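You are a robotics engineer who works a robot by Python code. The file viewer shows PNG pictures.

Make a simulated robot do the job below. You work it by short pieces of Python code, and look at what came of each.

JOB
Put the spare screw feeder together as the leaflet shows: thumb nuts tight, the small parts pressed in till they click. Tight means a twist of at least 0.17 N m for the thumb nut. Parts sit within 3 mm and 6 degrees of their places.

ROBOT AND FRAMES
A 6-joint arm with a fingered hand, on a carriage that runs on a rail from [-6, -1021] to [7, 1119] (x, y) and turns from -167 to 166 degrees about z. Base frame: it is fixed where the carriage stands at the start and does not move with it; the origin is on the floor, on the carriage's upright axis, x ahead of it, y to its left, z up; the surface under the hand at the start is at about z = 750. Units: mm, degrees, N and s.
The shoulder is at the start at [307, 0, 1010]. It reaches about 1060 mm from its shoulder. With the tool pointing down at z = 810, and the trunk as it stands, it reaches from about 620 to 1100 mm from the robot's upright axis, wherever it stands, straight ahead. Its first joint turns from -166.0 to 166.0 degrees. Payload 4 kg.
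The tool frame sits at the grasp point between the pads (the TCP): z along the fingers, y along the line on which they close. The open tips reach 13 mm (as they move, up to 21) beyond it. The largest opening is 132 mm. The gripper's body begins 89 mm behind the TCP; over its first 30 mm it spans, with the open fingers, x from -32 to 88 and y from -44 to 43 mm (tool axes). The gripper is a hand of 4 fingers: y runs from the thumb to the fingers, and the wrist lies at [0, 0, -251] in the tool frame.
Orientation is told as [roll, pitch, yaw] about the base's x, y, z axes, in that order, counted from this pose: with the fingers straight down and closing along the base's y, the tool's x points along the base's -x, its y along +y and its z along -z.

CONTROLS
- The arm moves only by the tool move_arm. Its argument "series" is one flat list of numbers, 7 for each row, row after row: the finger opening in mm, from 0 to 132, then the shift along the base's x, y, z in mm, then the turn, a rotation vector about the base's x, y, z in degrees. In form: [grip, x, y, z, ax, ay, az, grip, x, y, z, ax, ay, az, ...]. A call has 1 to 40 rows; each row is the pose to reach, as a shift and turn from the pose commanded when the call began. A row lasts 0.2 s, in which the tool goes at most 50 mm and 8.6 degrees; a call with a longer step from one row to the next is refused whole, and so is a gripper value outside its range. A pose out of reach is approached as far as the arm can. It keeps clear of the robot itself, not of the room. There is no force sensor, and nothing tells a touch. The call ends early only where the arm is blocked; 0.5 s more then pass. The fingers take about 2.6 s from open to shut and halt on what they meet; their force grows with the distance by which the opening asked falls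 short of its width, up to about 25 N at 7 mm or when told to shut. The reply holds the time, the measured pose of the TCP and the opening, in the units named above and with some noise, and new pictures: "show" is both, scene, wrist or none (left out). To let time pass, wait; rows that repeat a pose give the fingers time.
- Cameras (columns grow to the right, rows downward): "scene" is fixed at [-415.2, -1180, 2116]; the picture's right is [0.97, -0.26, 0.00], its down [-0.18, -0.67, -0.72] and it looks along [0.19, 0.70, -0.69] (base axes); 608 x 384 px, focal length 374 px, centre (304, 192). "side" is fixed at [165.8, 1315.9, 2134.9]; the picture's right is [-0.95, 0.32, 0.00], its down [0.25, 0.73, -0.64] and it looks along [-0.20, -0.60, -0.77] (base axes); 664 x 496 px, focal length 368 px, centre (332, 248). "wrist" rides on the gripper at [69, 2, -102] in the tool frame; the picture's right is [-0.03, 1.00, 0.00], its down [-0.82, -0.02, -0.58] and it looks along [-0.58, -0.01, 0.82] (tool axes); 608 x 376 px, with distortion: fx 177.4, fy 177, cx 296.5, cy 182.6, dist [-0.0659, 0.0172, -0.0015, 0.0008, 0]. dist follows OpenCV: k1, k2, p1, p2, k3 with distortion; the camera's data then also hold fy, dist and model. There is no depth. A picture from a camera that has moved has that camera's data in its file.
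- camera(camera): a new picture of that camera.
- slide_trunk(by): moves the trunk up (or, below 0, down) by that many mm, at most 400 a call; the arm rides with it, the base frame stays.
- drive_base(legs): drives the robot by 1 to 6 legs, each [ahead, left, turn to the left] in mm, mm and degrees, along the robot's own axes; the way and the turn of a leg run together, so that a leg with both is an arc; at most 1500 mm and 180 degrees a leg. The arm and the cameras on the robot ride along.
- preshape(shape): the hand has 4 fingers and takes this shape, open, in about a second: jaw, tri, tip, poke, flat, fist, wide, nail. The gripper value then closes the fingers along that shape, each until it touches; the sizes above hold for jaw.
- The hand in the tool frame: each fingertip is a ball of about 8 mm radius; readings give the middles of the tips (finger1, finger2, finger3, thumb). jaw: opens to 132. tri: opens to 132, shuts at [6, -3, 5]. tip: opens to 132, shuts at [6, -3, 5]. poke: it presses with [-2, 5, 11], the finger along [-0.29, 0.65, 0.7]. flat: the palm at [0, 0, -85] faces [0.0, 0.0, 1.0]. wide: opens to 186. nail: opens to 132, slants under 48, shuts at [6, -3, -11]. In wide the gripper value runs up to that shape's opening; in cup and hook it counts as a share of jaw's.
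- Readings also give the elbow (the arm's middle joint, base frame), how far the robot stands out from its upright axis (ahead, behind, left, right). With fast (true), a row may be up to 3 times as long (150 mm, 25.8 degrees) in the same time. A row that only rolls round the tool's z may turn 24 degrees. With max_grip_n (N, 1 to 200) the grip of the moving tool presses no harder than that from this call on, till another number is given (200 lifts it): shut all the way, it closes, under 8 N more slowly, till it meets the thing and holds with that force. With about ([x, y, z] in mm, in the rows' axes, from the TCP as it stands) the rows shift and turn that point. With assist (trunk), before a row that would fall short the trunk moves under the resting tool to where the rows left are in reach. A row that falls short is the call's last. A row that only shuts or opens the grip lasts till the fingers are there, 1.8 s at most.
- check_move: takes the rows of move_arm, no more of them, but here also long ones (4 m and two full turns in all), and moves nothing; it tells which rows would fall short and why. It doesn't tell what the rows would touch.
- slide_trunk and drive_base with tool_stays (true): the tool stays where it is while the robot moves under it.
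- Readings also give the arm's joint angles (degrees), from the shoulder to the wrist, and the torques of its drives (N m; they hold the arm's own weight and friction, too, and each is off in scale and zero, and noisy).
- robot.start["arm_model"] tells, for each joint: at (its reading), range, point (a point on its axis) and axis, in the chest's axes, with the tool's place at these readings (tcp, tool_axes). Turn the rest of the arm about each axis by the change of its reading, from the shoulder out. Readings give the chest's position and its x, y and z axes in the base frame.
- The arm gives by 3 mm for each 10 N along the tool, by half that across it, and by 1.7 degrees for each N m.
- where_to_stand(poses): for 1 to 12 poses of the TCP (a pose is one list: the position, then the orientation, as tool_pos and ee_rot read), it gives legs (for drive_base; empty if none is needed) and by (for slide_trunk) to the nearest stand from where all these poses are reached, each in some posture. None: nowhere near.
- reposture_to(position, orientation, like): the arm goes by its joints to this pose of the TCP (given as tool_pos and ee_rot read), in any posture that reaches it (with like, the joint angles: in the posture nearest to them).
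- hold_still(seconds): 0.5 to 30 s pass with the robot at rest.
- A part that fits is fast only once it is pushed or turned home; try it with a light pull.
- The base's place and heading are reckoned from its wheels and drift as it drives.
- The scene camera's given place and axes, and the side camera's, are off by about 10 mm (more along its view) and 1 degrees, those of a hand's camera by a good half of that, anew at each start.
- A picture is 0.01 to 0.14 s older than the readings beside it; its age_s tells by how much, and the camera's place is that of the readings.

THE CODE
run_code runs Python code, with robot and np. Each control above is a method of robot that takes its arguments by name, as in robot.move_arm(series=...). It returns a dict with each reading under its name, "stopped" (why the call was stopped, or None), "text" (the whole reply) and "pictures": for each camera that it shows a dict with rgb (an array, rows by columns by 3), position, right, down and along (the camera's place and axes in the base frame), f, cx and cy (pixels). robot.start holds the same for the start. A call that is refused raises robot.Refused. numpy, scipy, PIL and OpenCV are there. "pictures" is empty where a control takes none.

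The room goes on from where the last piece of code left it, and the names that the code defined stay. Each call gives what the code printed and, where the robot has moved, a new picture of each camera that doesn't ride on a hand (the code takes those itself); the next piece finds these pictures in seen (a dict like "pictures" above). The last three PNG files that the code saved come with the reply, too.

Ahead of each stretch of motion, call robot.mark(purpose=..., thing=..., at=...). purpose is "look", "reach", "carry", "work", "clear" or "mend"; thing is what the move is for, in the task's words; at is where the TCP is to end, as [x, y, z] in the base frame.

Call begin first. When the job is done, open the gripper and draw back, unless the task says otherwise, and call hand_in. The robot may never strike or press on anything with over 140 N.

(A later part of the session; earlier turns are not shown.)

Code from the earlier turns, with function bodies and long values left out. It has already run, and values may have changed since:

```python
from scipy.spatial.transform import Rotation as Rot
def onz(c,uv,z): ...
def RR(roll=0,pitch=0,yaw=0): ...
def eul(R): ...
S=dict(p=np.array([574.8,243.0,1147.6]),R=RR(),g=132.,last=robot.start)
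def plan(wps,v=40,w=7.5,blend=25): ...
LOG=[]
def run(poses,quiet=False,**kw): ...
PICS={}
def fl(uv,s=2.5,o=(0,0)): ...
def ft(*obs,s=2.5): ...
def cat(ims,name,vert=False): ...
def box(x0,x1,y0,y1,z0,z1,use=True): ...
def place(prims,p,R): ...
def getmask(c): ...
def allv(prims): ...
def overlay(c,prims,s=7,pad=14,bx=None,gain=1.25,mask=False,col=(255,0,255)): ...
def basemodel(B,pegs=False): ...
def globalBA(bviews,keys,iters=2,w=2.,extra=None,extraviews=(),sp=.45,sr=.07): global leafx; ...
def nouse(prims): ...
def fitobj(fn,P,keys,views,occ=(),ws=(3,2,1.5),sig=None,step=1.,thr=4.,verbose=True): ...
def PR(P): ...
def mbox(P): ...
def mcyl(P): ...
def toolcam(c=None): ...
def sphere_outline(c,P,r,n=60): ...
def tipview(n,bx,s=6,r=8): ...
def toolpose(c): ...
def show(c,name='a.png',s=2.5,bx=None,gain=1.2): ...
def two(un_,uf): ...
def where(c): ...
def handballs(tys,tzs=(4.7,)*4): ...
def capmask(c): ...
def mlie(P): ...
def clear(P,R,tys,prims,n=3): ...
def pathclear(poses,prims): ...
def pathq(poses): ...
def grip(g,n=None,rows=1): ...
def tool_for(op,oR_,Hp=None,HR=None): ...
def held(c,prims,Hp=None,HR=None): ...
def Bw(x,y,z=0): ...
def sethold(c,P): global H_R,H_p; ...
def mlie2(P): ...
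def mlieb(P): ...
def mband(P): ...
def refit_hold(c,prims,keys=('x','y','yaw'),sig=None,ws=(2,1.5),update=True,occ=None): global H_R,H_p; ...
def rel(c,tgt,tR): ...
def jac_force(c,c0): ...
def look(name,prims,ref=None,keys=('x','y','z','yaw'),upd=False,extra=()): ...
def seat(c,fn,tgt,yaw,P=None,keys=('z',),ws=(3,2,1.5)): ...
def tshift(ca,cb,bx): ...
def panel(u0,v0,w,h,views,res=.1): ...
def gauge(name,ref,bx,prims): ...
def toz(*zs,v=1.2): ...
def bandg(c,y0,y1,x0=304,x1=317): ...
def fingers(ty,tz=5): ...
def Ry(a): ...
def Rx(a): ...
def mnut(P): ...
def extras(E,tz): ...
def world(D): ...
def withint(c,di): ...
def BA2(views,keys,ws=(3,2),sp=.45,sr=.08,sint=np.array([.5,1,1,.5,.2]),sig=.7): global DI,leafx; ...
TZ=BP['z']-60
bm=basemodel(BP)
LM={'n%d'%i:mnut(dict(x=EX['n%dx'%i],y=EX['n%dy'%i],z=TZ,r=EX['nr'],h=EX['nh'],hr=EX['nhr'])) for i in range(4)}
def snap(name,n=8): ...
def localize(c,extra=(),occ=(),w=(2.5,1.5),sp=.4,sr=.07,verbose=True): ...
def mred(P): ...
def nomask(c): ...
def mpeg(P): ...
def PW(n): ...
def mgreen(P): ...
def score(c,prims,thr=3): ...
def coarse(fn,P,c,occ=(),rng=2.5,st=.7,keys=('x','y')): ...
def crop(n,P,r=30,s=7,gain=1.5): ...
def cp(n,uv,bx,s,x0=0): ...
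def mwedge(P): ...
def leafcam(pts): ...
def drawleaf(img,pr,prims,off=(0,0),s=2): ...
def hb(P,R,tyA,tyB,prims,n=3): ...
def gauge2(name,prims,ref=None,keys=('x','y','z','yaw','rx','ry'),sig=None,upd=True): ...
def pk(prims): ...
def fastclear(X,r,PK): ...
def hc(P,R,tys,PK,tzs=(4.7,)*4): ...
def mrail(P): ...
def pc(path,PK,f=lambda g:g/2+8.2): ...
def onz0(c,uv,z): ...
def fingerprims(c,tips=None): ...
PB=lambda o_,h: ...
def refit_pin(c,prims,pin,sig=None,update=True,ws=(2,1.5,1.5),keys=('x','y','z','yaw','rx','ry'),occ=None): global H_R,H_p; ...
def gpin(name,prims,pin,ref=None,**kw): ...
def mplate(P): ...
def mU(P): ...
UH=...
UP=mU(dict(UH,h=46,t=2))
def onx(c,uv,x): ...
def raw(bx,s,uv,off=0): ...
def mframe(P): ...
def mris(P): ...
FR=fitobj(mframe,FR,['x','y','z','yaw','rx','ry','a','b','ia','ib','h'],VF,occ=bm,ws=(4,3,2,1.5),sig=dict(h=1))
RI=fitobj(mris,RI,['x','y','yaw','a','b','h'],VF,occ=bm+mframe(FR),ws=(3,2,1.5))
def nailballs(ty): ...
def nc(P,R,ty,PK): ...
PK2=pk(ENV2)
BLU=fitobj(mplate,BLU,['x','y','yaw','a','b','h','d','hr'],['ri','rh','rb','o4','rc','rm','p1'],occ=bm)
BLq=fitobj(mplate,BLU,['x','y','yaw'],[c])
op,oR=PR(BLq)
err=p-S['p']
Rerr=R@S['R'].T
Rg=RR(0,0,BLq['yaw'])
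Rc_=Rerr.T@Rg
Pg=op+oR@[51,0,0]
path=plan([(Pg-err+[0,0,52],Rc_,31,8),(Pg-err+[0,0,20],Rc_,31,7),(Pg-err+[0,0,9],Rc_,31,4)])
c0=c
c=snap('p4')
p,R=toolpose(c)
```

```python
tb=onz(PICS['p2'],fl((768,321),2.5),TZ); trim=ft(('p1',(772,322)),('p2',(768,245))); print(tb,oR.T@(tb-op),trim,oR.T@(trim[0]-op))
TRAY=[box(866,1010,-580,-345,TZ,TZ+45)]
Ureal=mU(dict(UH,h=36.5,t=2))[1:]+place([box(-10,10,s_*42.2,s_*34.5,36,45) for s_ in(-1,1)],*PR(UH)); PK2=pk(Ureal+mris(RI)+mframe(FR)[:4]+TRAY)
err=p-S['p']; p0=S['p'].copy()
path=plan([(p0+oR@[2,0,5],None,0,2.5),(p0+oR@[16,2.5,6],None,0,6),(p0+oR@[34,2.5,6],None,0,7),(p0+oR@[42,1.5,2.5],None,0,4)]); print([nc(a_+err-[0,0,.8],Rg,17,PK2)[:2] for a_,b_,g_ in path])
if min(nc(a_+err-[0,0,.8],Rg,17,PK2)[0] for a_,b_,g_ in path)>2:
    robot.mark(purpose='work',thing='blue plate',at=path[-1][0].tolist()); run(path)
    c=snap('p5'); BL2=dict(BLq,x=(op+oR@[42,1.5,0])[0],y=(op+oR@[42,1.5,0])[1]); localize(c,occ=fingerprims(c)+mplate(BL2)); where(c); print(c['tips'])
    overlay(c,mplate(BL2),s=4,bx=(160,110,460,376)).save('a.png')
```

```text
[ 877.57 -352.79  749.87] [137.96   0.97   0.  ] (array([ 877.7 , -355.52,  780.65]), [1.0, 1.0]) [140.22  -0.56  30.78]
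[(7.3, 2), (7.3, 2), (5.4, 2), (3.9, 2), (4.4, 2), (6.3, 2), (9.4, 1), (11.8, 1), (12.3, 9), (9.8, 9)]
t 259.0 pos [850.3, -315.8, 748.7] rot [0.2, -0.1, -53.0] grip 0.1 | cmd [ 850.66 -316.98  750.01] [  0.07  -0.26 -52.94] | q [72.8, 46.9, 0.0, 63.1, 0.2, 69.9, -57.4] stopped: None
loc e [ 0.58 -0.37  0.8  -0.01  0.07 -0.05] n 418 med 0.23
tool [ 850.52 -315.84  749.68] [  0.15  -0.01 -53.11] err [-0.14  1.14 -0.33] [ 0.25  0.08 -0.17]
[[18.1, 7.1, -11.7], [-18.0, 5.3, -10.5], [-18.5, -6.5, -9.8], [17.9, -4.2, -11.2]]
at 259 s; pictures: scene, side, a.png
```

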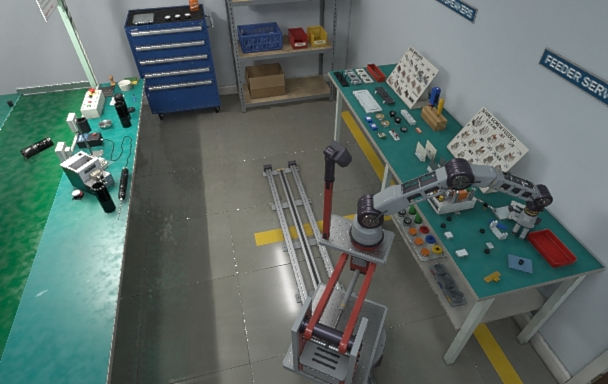

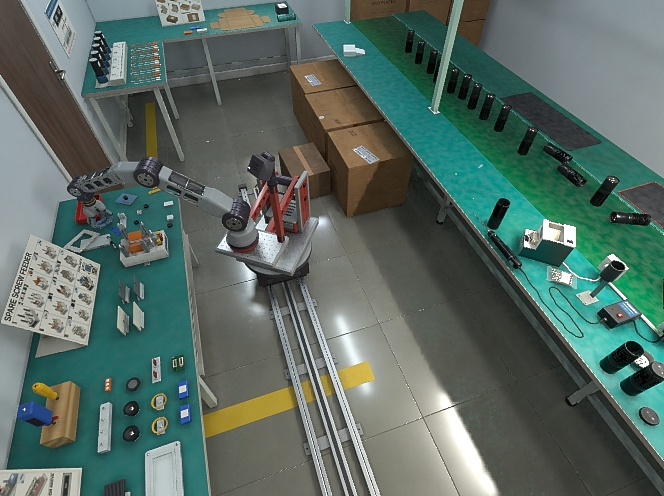

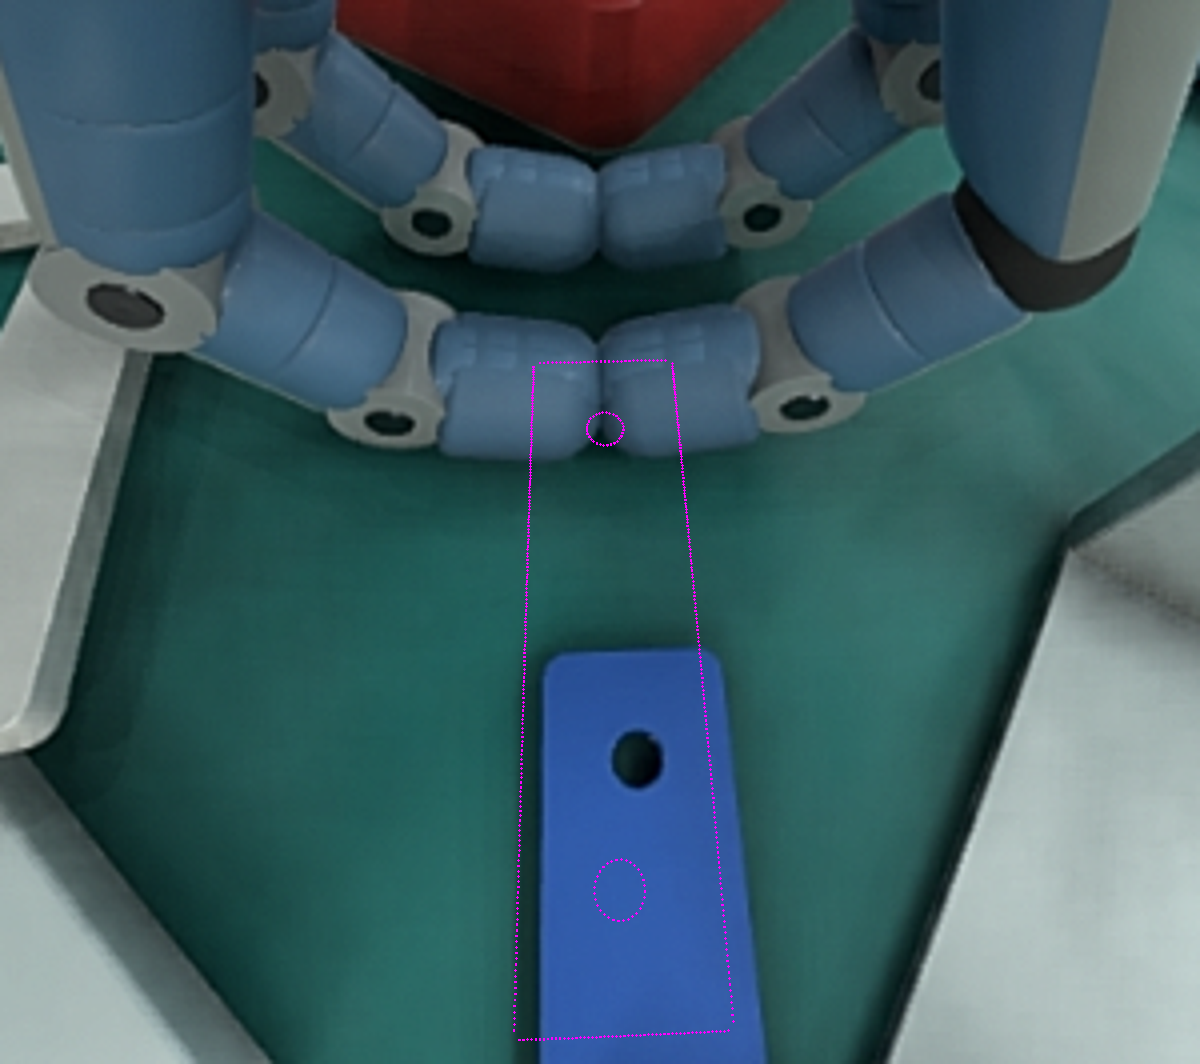

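```python
BL3=fitobj(mplate,dict(BLq,a=81),['x','y','yaw'],[c],ws=(5,3,2,1.5)); print(oR.T@(PR(BL3)[0]-op))
BL4=fitobj(mplate,dict(BL3,rx=0,ry=0),['x','y','yaw','b','h','hr'],[c],ws=(2,1.5))
cat([overlay(c,mplate(BL3),s=6),show('p4',None,9,(265,180,355,235),1.7)],'a.png')
for r_ in LOG[-4:]: print(r_['t'],r_['grip_width'],r_['fingertips'])
```

```text
x=791.89(0.03) y=-242.29(0.03) yaw=-52.75(0.07) | n 546 med 0.17
[-1.85 -1.14  0.  ]
x=792.09(0.03) y=-242.85(0.06) yaw=-52.75(0.05) b=23.03(0.10) h=0.81(0.42) hr=3.11(0.03) | n 492 med 0.08
254.3 30.1 [[17.6, 22.8, -10.1], [-17.8, 22.6, -11.3], [-18.3, -23.3, -10.5], [18.0, -23.6, -10.8]]
255.7 29.8 [[17.6, 22.8, -10.1], [-17.8, 22.6, -11.3], [-18.3, -23.3, -10.5], [18.0, -23.6, -10.8]]
256.5 19.3 [[17.6, 16.7, -11.2], [-17.8, 15.3, -11.2], [-18.3, -16.0, -10.7], [18.3, -16.9, -10.6]]
259.0 0.1 [[18.1, 7.1, -11.7], [-18.0, 5.3, -10.5], [-18.5, -6.5, -9.8], [17.9, -4.2, -11.2]]
at 259 s; pictures: a.png
```

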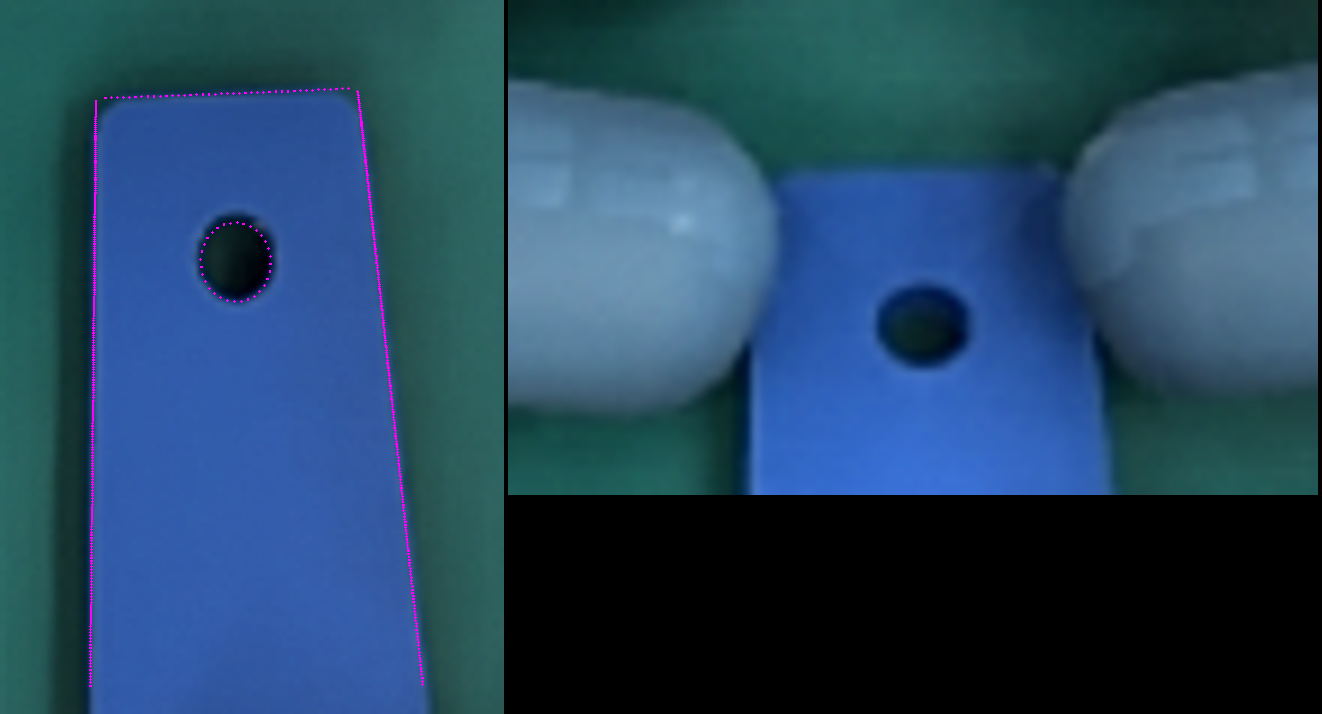

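```python
p,R=toolpose(c); err=p-S['p']; op3,oR3=PR(BL3); T=lambda s_,n_,z_: op+oR@[s_,n_,z_]-err
path=plan([(T(86,2,9),None,0,6),(T(60,2,11),None,0,14),(T(33,-1,10),None,0,12),(T(30,-1.1,4),None,0,3.5),(T(30,-1.1,-1.3),None,0,2)]); print([nc(a_+err,Rg,6,PK2)[:2] for a_,b_,g_ in path])
robot.mark(purpose='mend',thing='blue plate',at=(T(30,-1,0)+err).tolist())
c0=c; run(path)
c=snap('p6'); localize(c,occ=fingerprims(c)+mplate(BL3)); where(c); p,R=toolpose(c); print(c['tips'],oR.T@(p-op),jac_force(c,PICS['p2']))
overlay(c,mplate(BL3),s=3,bx=(110,60,510,376)).save('a.png')
```

```text
[(9.3, 9), (13.3, 9), (13.2, 2), (13.9, 2), (17.3, 2), (11.3, 2), (8.7, 2), (6.6, 2), (5.3, 2), (4.4, 2), (3.7, 2)]
t 261.5 pos [812.0, -267.2, 750.5] rot [0.3, 0.0, -53.0] grip 0.1 | cmd [ 811.19 -268.87  748.91] [  0.07  -0.26 -52.94] | q [70.1, 38.9, 0.0, 78.1, 0.3, 62.9, -54.8] stopped: None
loc e [ 0.91 -0.71 -0.96 -0.04  0.02 -0.04] n 470 med 0.13
tool [ 812.29 -267.55  749.06] [  0.24   0.06 -53.08] err [1.09 1.32 0.15] [ 0.36  0.06 -0.14]
[[18.5, 6.9, -12.0], [-18.0, 5.3, -10.5], [-18.5, -6.5, -9.8], [17.5, -5.6, -11.9]] [30.6  -0.01 -0.82] [-0.56  1.45  6.97]
at 262 s; pictures: scene, side, a.png
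```

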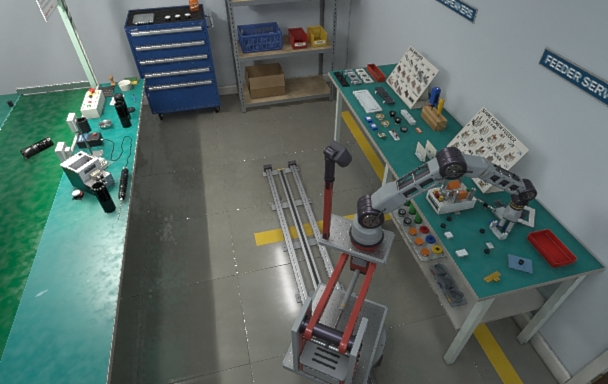

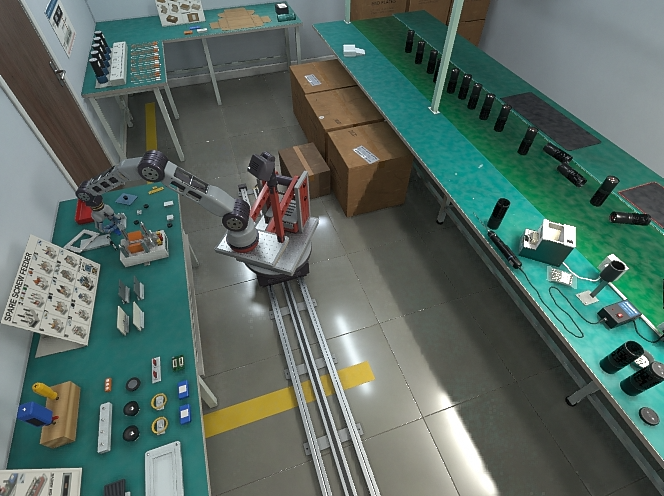

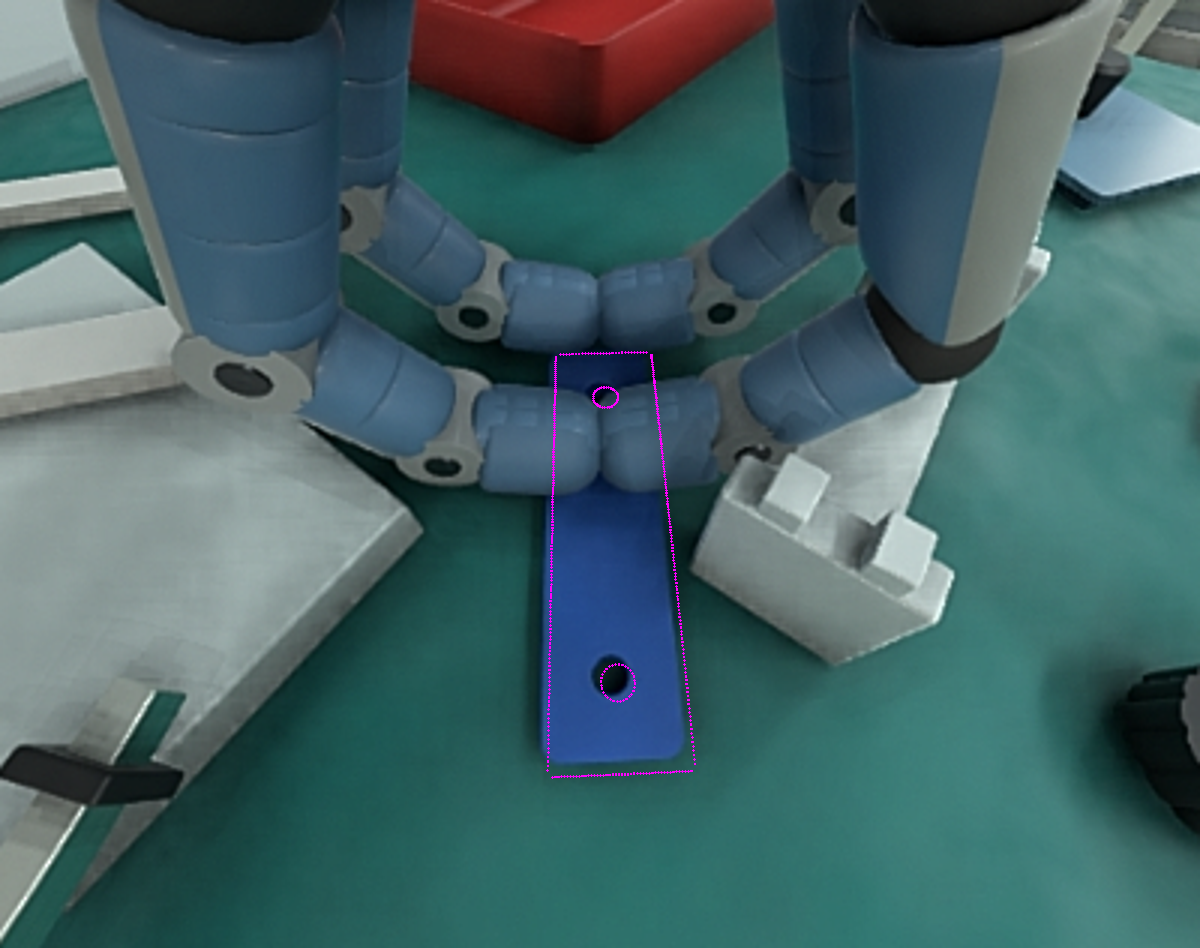

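```python
p0=S['p'].copy(); robot.mark(purpose='work',thing='blue plate',at=(p0+oR@[42,0,0]).tolist())
run(plan([(p0+oR@[4,0,.6],None,0,2.5),(p0+oR@[42,0,.6],None,0,5)]))
c=snap('p7'); q_=op+oR@[41,0,0]; BL2=dict(BLq,x=q_[0],y=q_[1]); localize(c,occ=fingerprims(c)+mplate(BL2)); where(c); p,R=toolpose(c); print(c['tips'],oR.T@(p-op),jac_force(c,PICS['p2']))
overlay(c,mplate(BL2),s=3,bx=(110,60,510,376)).save('a.png')
```

```text
t 263.9 pos [836.7, -301.0, 747.8] rot [0.2, 0.1, -53.2] grip 0.1 | cmd [ 836.43 -302.45  749.51] [  0.07  -0.26 -52.94] | q [72.2, 44.0, 0.0, 68.9, 0.2, 67.1, -56.7] stopped: None
loc e [ 0.63 -1.18  0.47  0.04  0.17  0.09] n 880 med 0.21
tool [ 836.36 -302.44  747.96] [  0.07   0.19 -53.06] err [-0.07  0.01 -1.55] [ 0.36  0.27 -0.13]
[[18.4, 7.2, -10.5], [-18.0, 5.3, -10.5], [-18.5, -6.5, -9.8], [17.8, -4.8, -11.3]] [72.95 -1.72 -1.91] [-0.   -0.24 -0.71]
at 264 s; pictures: scene, side, a.png
```

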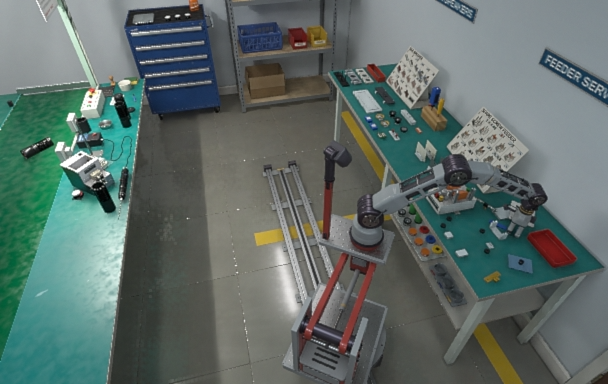

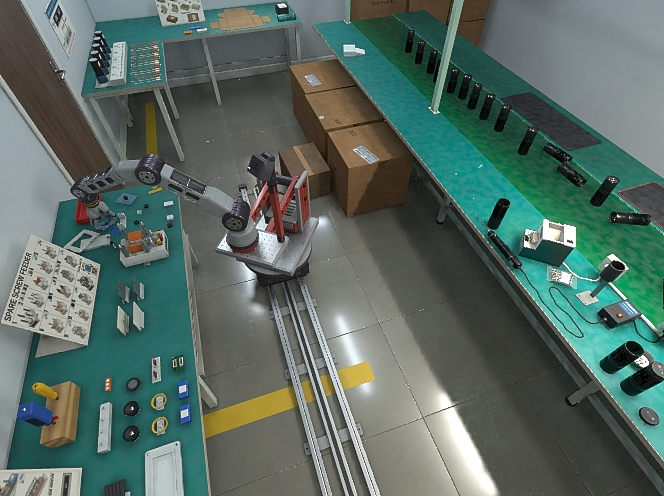

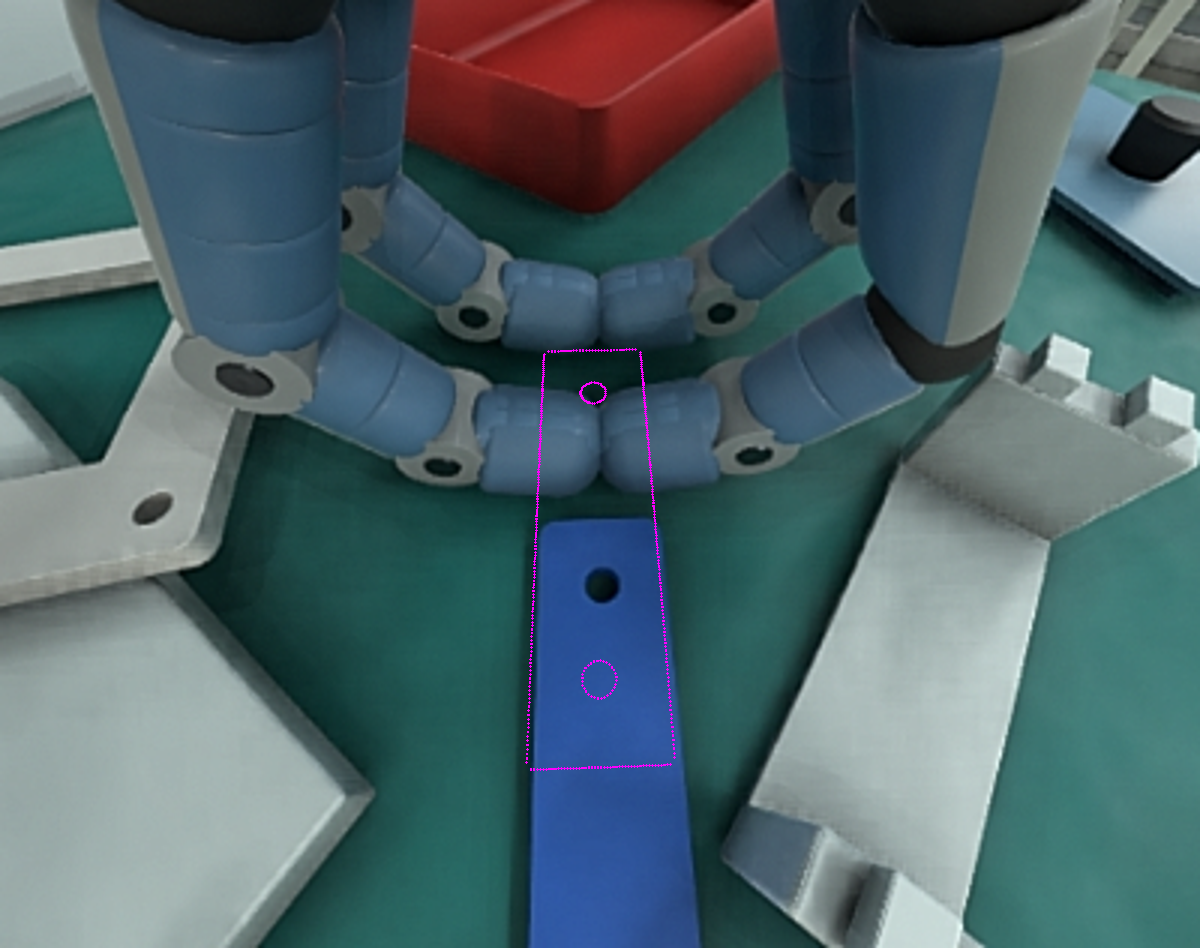

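```python
BL3=fitobj(mplate,dict(BLq,a=81),['x','y','yaw'],[c],ws=(4,3,2,1.5)); print(oR.T@(PR(BL3)[0]-op))
p,R=toolpose(c); err=np.array([.3,.9,-1.2]); T=lambda s_,n_,z_: op+oR@[s_,n_,z_]-err
Rp=S['R']@np.eye(3); Rp=Rot.from_rotvec(oR@[0,np.radians(-1.2),0]).as_matrix()@S['R']; print(eul(Rp))
path=plan([(T(70,0,9),None,12,5),(T(52,0,10),Rp,31,7),(T(48.5,0,6),Rp,31,3),(T(48.5,0,-1),Rp,31,3),(T(48.5,0,-7.8),Rp,31,2.3)]); print([nc(a_+err,Rg,g_/2+8,PK2)[:2] for a_,b_,g_ in path])
robot.mark(purpose='mend',thing='blue plate',at=(T(48.5,0,-4)+err).tolist())
run(path)
c=snap('p8'); localize(c,occ=fingerprims(c),extra=mplate(BLq)); where(c); p,R=toolpose(c); print(c['tips'],oR.T@(p-op),jac_force(c,PICS['p2']))
overlay(c,mplate(BLq),s=4,bx=(160,110,460,376)).save('a.png')
```

```text
x=792.86(0.02) y=-243.42(0.03) yaw=-52.36(0.04) | n 435 med 0.14
[-0.36 -1.04  0.  ]
[  0.07  -1.46 -52.94]
[(5.4, 2), (7.1, 2), (5.8, 2), (6.2, 2), (8.5, 2), (9.3, 1), (7.8, 1), (6.5, 1), (5.6, 1), (4.6, 1), (3.8, 1), (3.2, 1)]
t 266.6 pos [822.9, -282.2, 747.1] rot [0.3, -1.4, -53.2] grip 31.2 | cmd [ 822.75 -282.76  743.27] [  0.07  -1.46 -52.94] | q [70.6, 40.4, 0.0, 75.8, -0.8, 62.5, -54.8] stopped: None
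loc e [ 0.93 -0.53 -1.4  -0.08  0.04  0.07] n 849 med 0.18
tool [ 823.66 -281.89  746.03] [  0.17  -1.42 -53.11] err [0.92 0.86 2.76] [ 0.09 -0.06 -0.18]
[[18.7, 22.8, -11.3], [-17.4, 23.9, -11.0], [-17.5, -23.3, -11.2], [18.1, -23.5, -11.4]] [48.9   0.47 -3.84] [ 1.11 -0.54 10.18]
at 267 s; pictures: scene, side, a.png
```

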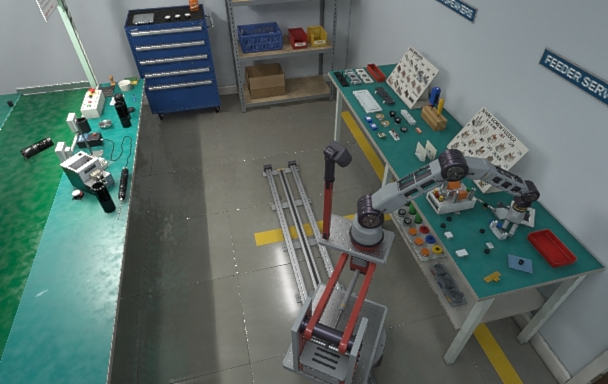

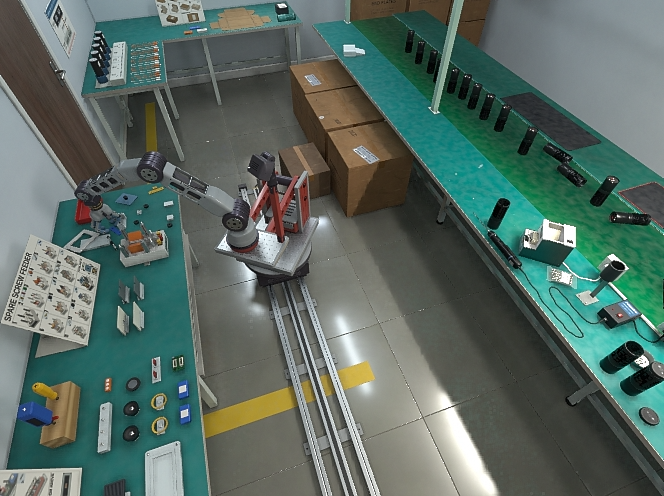

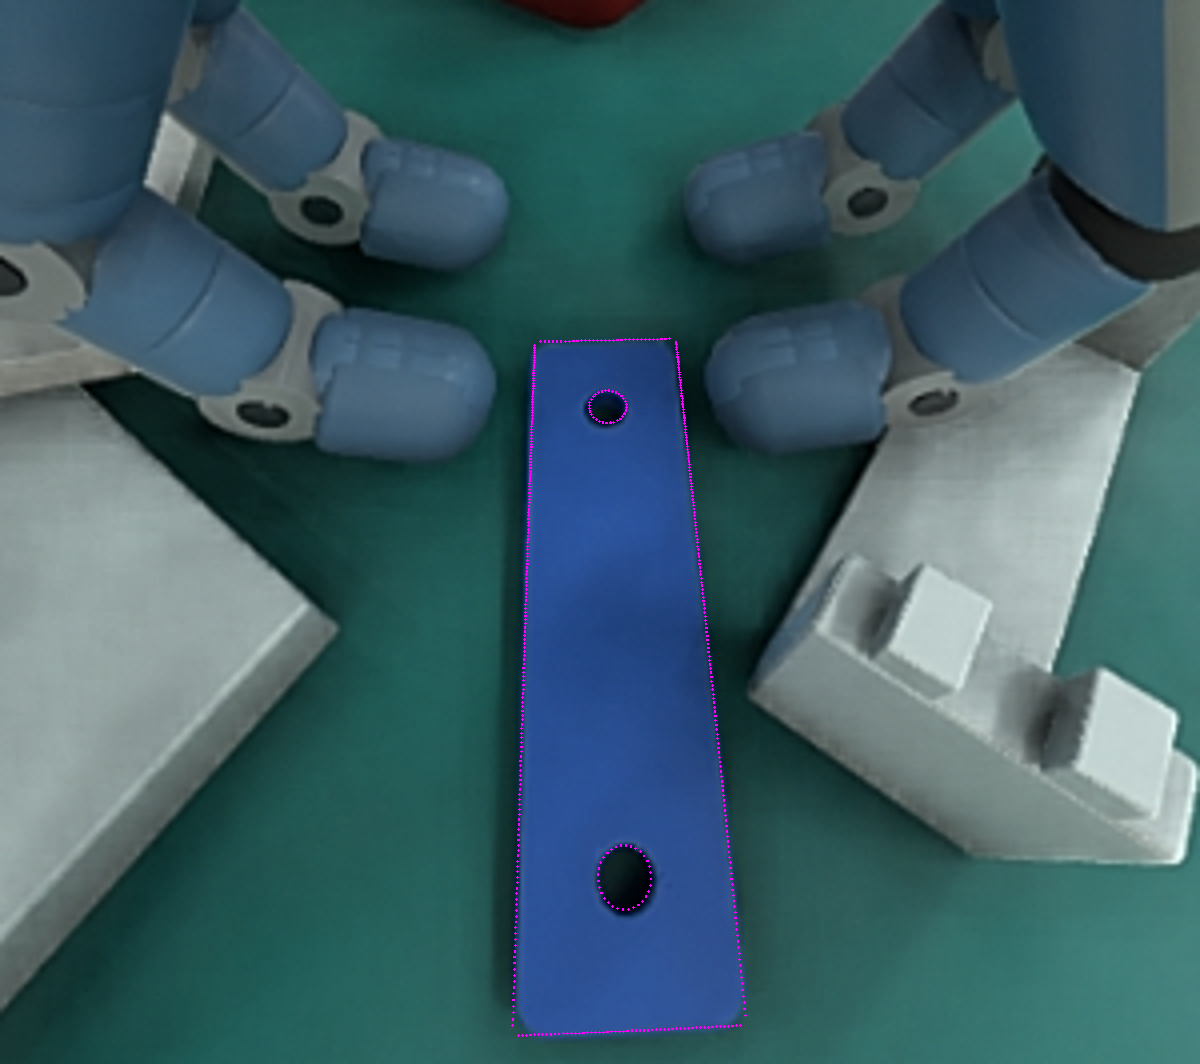

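```python
grip(0,5,rows=2)
c=snap('p9'); localize(c,occ=fingerprims(c)+mplate(BLq)); where(c); p,R=toolpose(c); print(c['tips'],jac_force(c,PICS['p2']))
overlay(c,mplate(BLq),s=4,bx=(160,110,460,376)).save('a.png')
cat([show('p8',None,9,(265,175,355,235),1.7),show('p9',None,9,(265,175,355,235),1.7)],'b.png')
```

```text
t 267.5 pos [822.7, -282.4, 747.0] rot [0.1, -1.1, -53.1] grip 17.1 | cmd [ 822.75 -282.76  743.27] [  0.07  -1.46 -52.94] | q [70.7, 40.6, 0.0, 75.5, -0.7, 62.9, -54.9] stopped: None
tips [[17.6, 16.9, -10.3], [-17.2, 12.6, -11.3], [-17.4, -12.7, -11.4], [17.3, -16.7, -10.9]]
loc e [ 1.45 -0.66 -0.4  -0.04 -0.04  0.01] n 589 med 0.17
tool [ 823.42 -282.09  745.83] [  0.1   -1.25 -53.12] err [0.67 0.67 2.56] [ 0.18  0.1  -0.18]
[[17.6, 16.9, -10.3], [-17.2, 12.6, -11.3], [-17.4, -12.7, -11.4], [17.3, -16.7, -10.9]] [-1.12 -0.13 10.53]
at 268 s; pictures: scene, side, a.png, b.png
```

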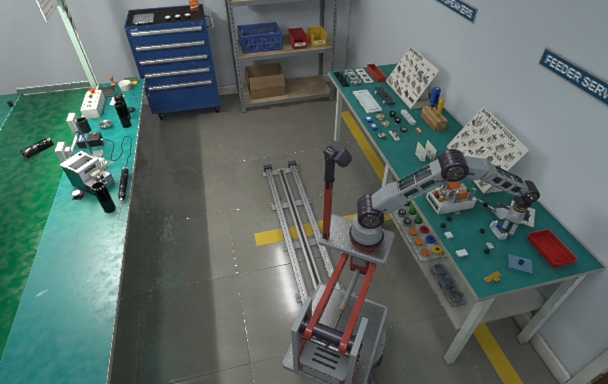

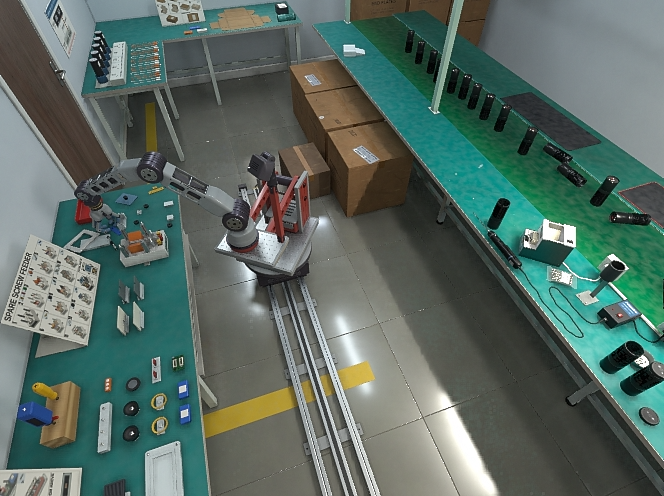

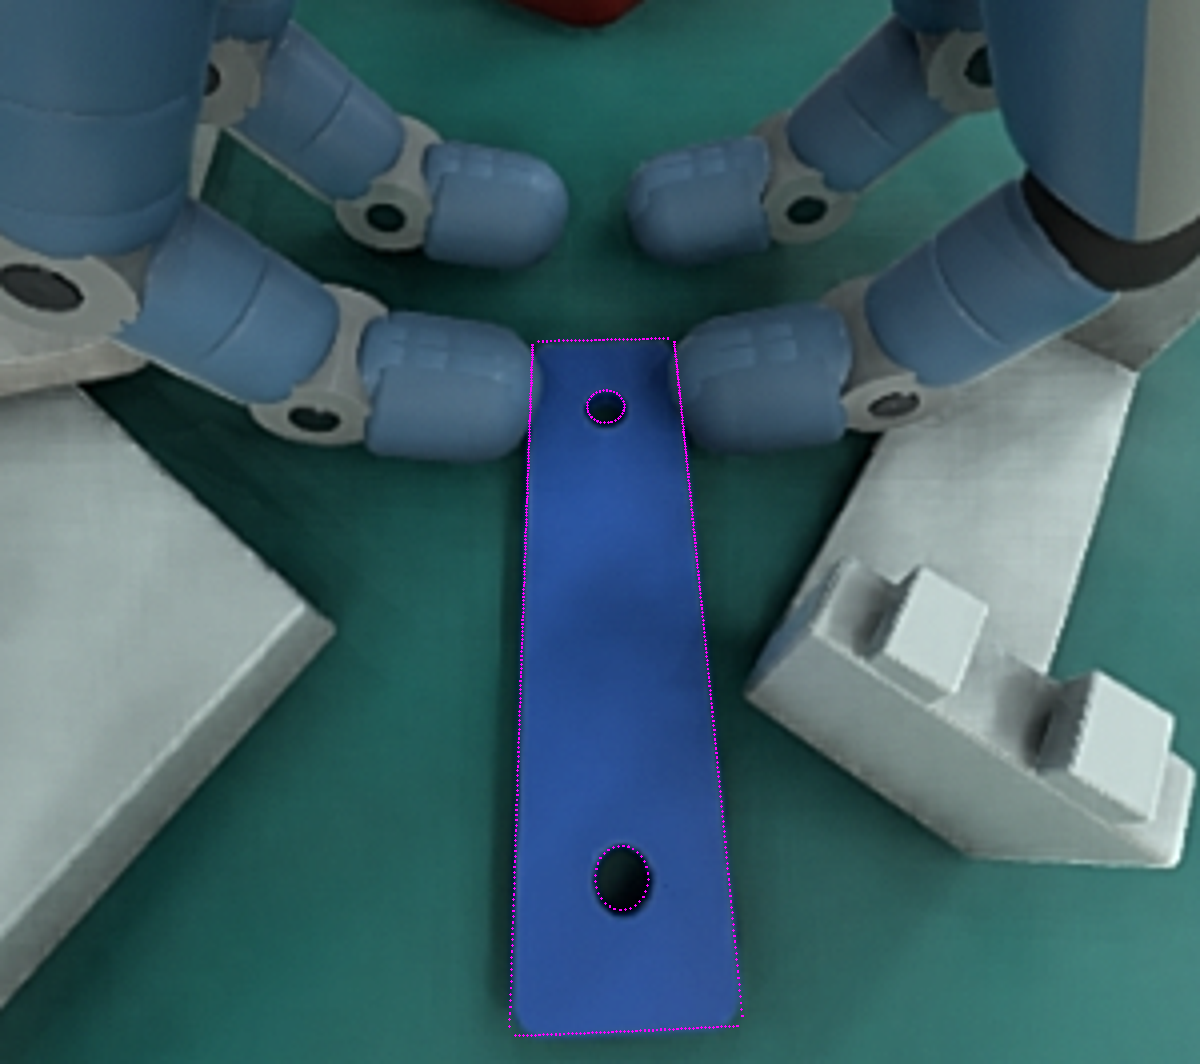

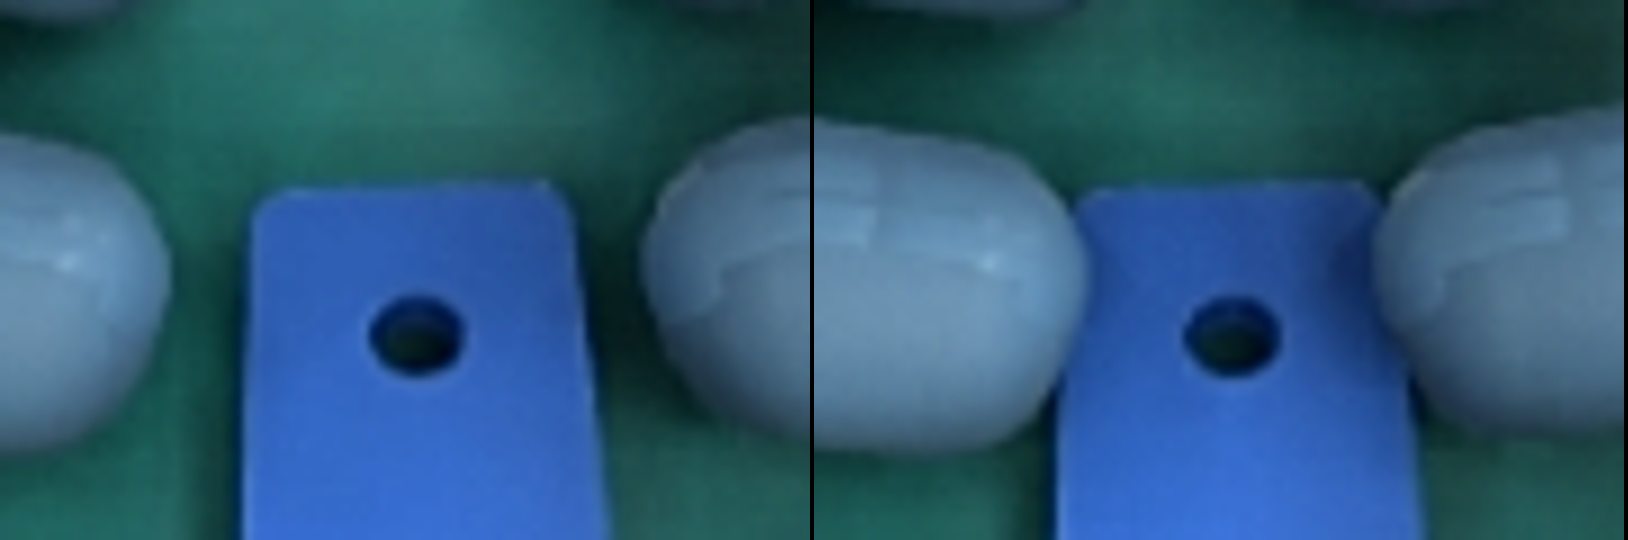

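```python
p0=S['p'].copy(); robot.mark(purpose='work',thing='blue plate',at=(p+oR@[43,1,0]).tolist())
print([nc(op+oR@[s_,n_,-3.5],Rg,17,PK2)[:2] for s_,n_ in((55,.5),(60,1),(65,2),(70,2.5),(75,2.5),(80,2.5),(92,1.5))])
run(plan([(p0+oR@[10,.3,2],None,0,2.5)]))
c=snap('p10'); q_=op+oR@[9,0,0]; BL2=dict(BLq,x=q_[0],y=q_[1]); localize(c,occ=fingerprims(c)+mplate(BL2)); where(c); p,R=toolpose(c); print(c['tips'],oR.T@(p-op),jac_force(c,PICS['p2']))
overlay(c,mplate(BL2),s=4,bx=(160,110,460,376)).save('a.png')
```

```text
[(4.2, 2), (1.7, 2), (1.3, 2), (2.3, 1), (3.7, 1), (6.4, 1), (10.5, 9)]
t 269.1 pos [828.0, -287.9, 745.8] rot [0.0, -1.1, -53.1] grip 9.7 | cmd [ 829.   -290.57  745.27] [  0.07  -1.46 -52.94] | q [71.0, 41.6, 0.0, 73.6, -0.7, 63.9, -55.2] stopped: None
loc e [ 1.31 -0.38 -0.01  0.01 -0.07 -0.03] n 697 med 0.22
tool [ 828.8  -288.49  745.87] [  0.1   -1.18 -53.14] err [-0.19  2.08  0.6 ] [ 0.24  0.13 -0.2 ]
[[17.5, 16.7, -12.4], [-18.2, 5.3, -11.9], [-18.3, -6.4, -12.3], [18.1, -15.6, -10.5]] [57.26  0.62 -4.  ] [-2.78  3.18  6.82]
at 269 s; pictures: scene, side, a.png
```

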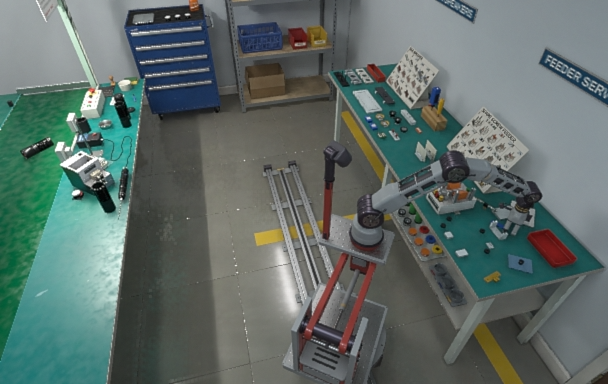

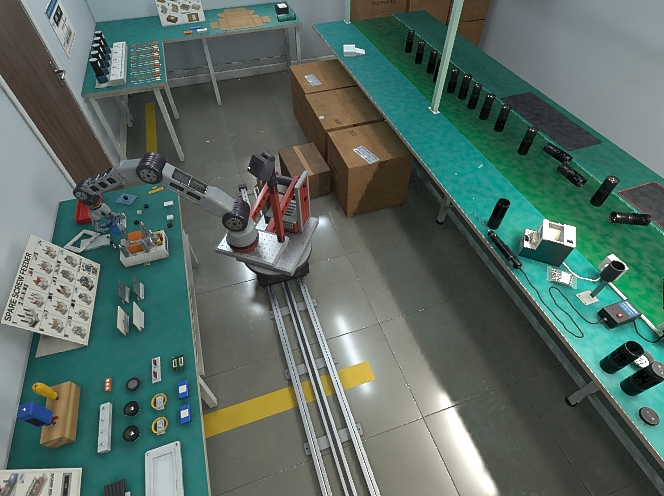

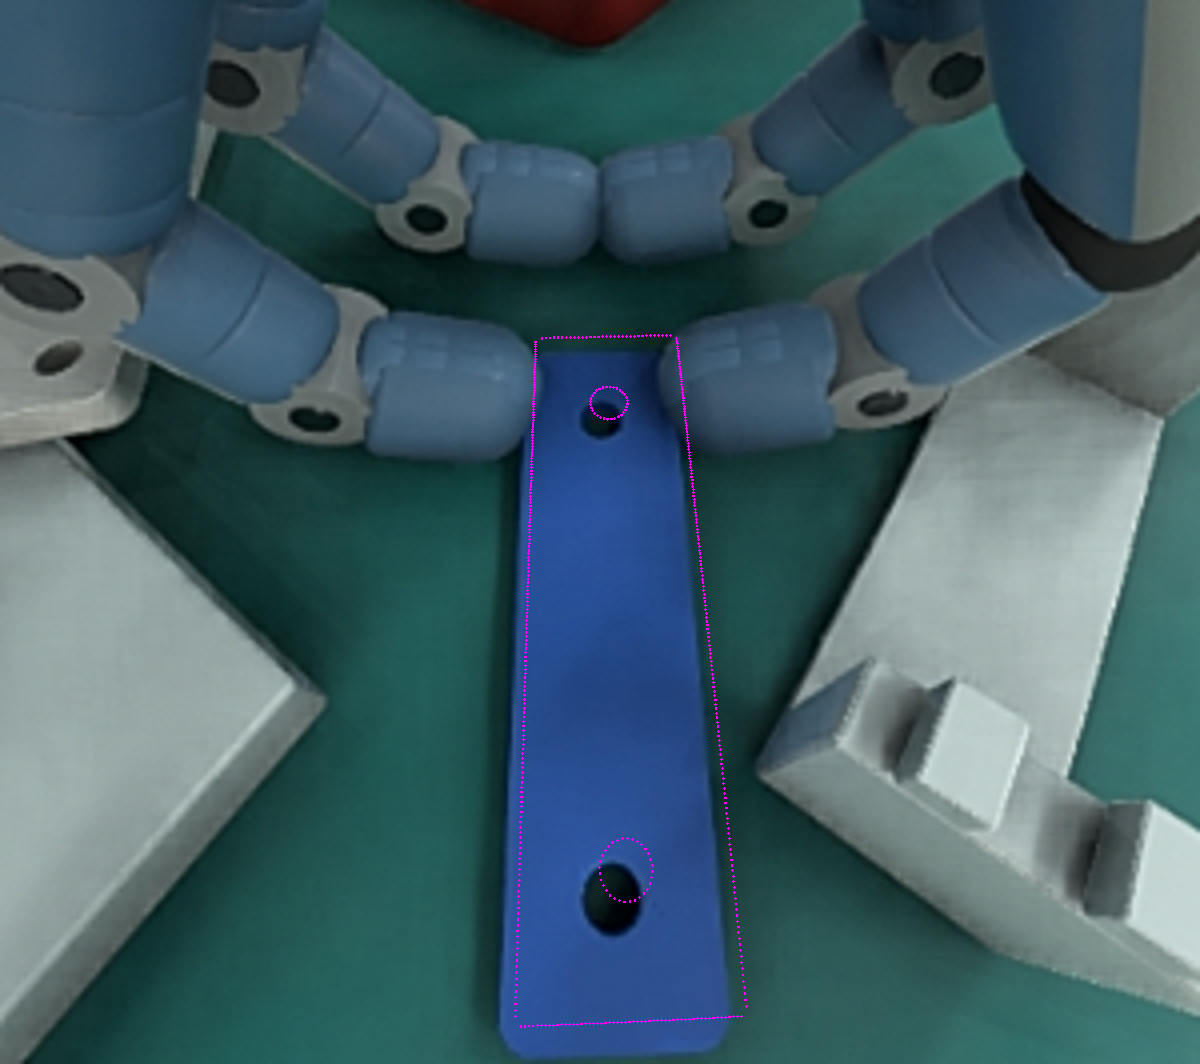

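```python
p0=S['p'].copy()
run(plan([(p0+oR@[0,0,2.2],None,0,2.2),(p0+oR@[12,1.2,2.8],None,0,3)]))
c=snap('p11'); q_=op+oR@[19,2,0]; BL2=dict(BLq,x=q_[0],y=q_[1]); localize(c,occ=fingerprims(c)+mplate(BL2)); where(c); p,R=toolpose(c); print(c['tips'],oR.T@(p-op),jac_force(c,PICS['p2']))
overlay(c,mplate(BL2),s=4,bx=(160,110,460,376)).save('a.png')
```

```text
t 270.6 pos [836.7, -297.3, 748.0] rot [0.0, -1.1, -53.1] grip 9.0 | cmd [ 837.16 -299.44  748.07] [  0.07  -1.46 -52.94] | q [71.5, 43.1, 0.0, 70.5, -0.8, 65.4, -55.7] stopped: None
loc e [ 0.28 -1.24  0.57  0.03  0.12  0.  ] n 860 med 0.22
tool [ 836.45 -298.12  748.02] [ -0.04  -1.1  -53.1 ] err [-0.72  1.32 -0.05] [ 0.22  0.3  -0.16]
[[17.7, 16.7, -11.0], [-18.2, 5.3, -11.9], [-18.3, -6.4, -12.3], [18.1, -15.6, -10.5]] [69.55  0.94 -1.85] [-0.94  1.65  2.38]
at 271 s; pictures: scene, side, a.png
```

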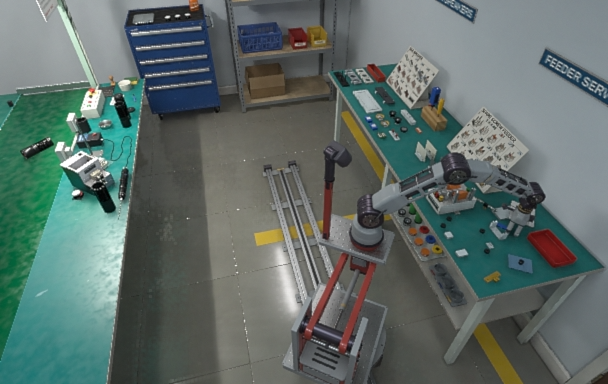

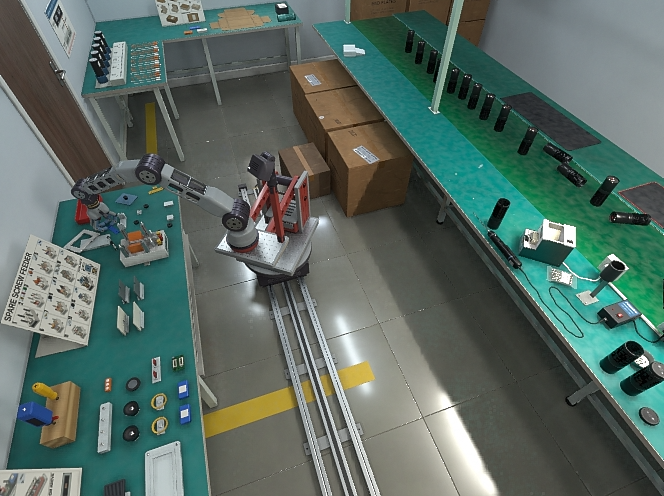

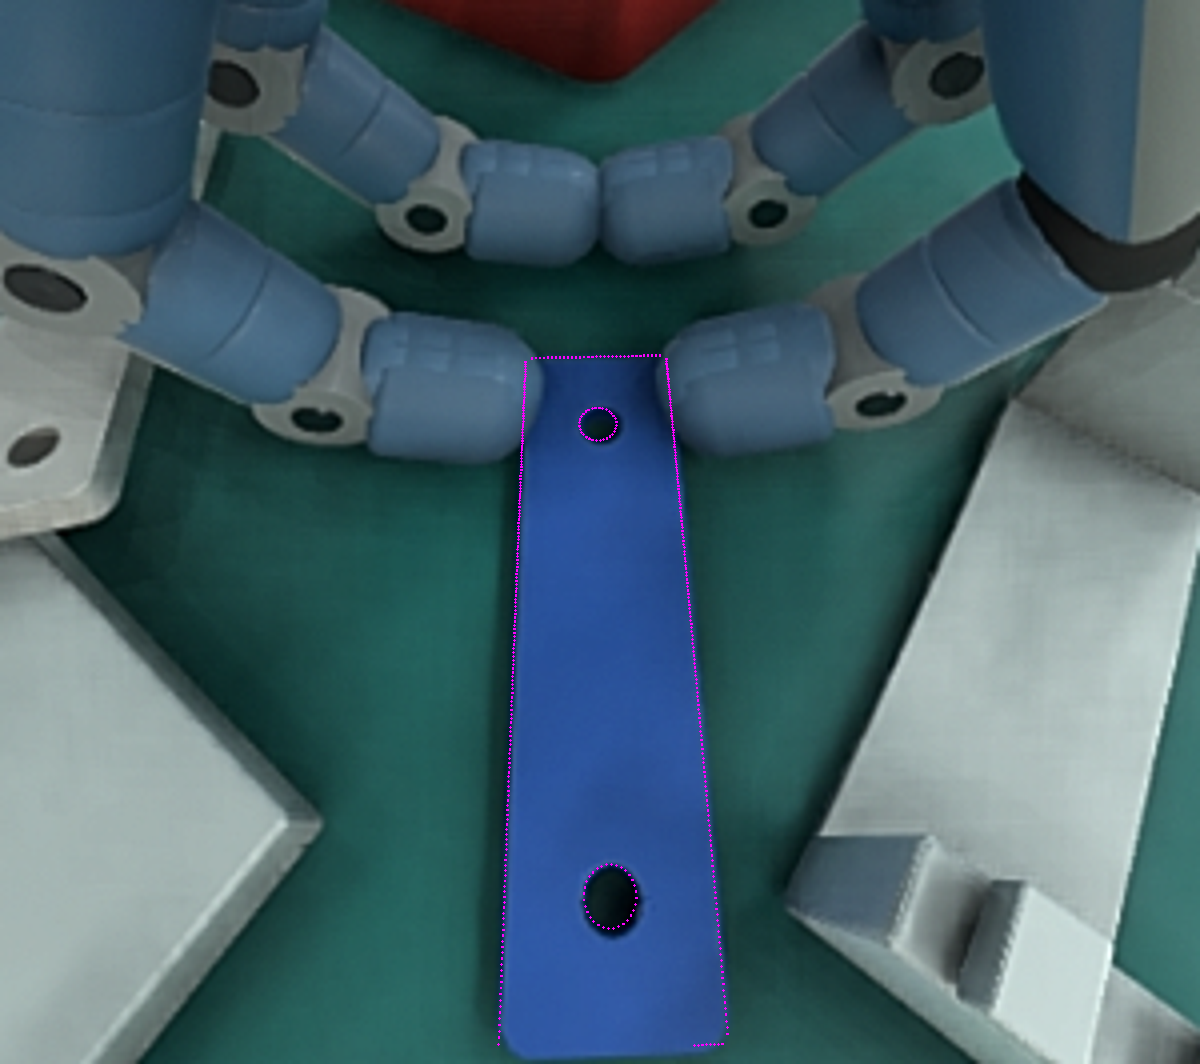

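```python
p0=S['p'].copy()
run(plan([(p0+oR@[25,-1.2,-.2],None,0,6)]))
c=snap('p12'); q_=op+oR@[44,.8,0]; BL2=dict(BLq,x=q_[0],y=q_[1]); localize(c,occ=fingerprims(c)+mplate(BL2)); where(c); p,R=toolpose(c); print(c['tips'],oR.T@(p-op),jac_force(c,PICS['p2']))
overlay(c,mplate(BL2),s=4,bx=(160,110,460,376)).save('a.png')
```

```text
t 272.1 pos [850.2, -318.2, 748.3] rot [-0.1, -1.3, -53.0] grip 8.9 | cmd [ 851.22 -320.15  747.87] [  0.07  -1.46 -52.94] | q [72.7, 46.4, 0.0, 64.2, -0.7, 68.3, -57.0] stopped: None
loc e [ 0.51 -0.5   0.3   0.01 -0.01 -0.03] n 377 med 0.2
tool [ 850.6  -318.49  748.54] [ -0.01  -1.3  -53.1 ] err [-0.62  1.66  0.66] [ 0.07  0.15 -0.16]
[[17.7, 16.7, -11.0], [-18.2, 5.3, -11.9], [-18.3, -6.4, -12.3], [18.1, -15.6, -10.5]] [94.34  0.02 -1.34] [-1.35  1.42  1.83]
at 272 s; pictures: scene, side, a.png
```

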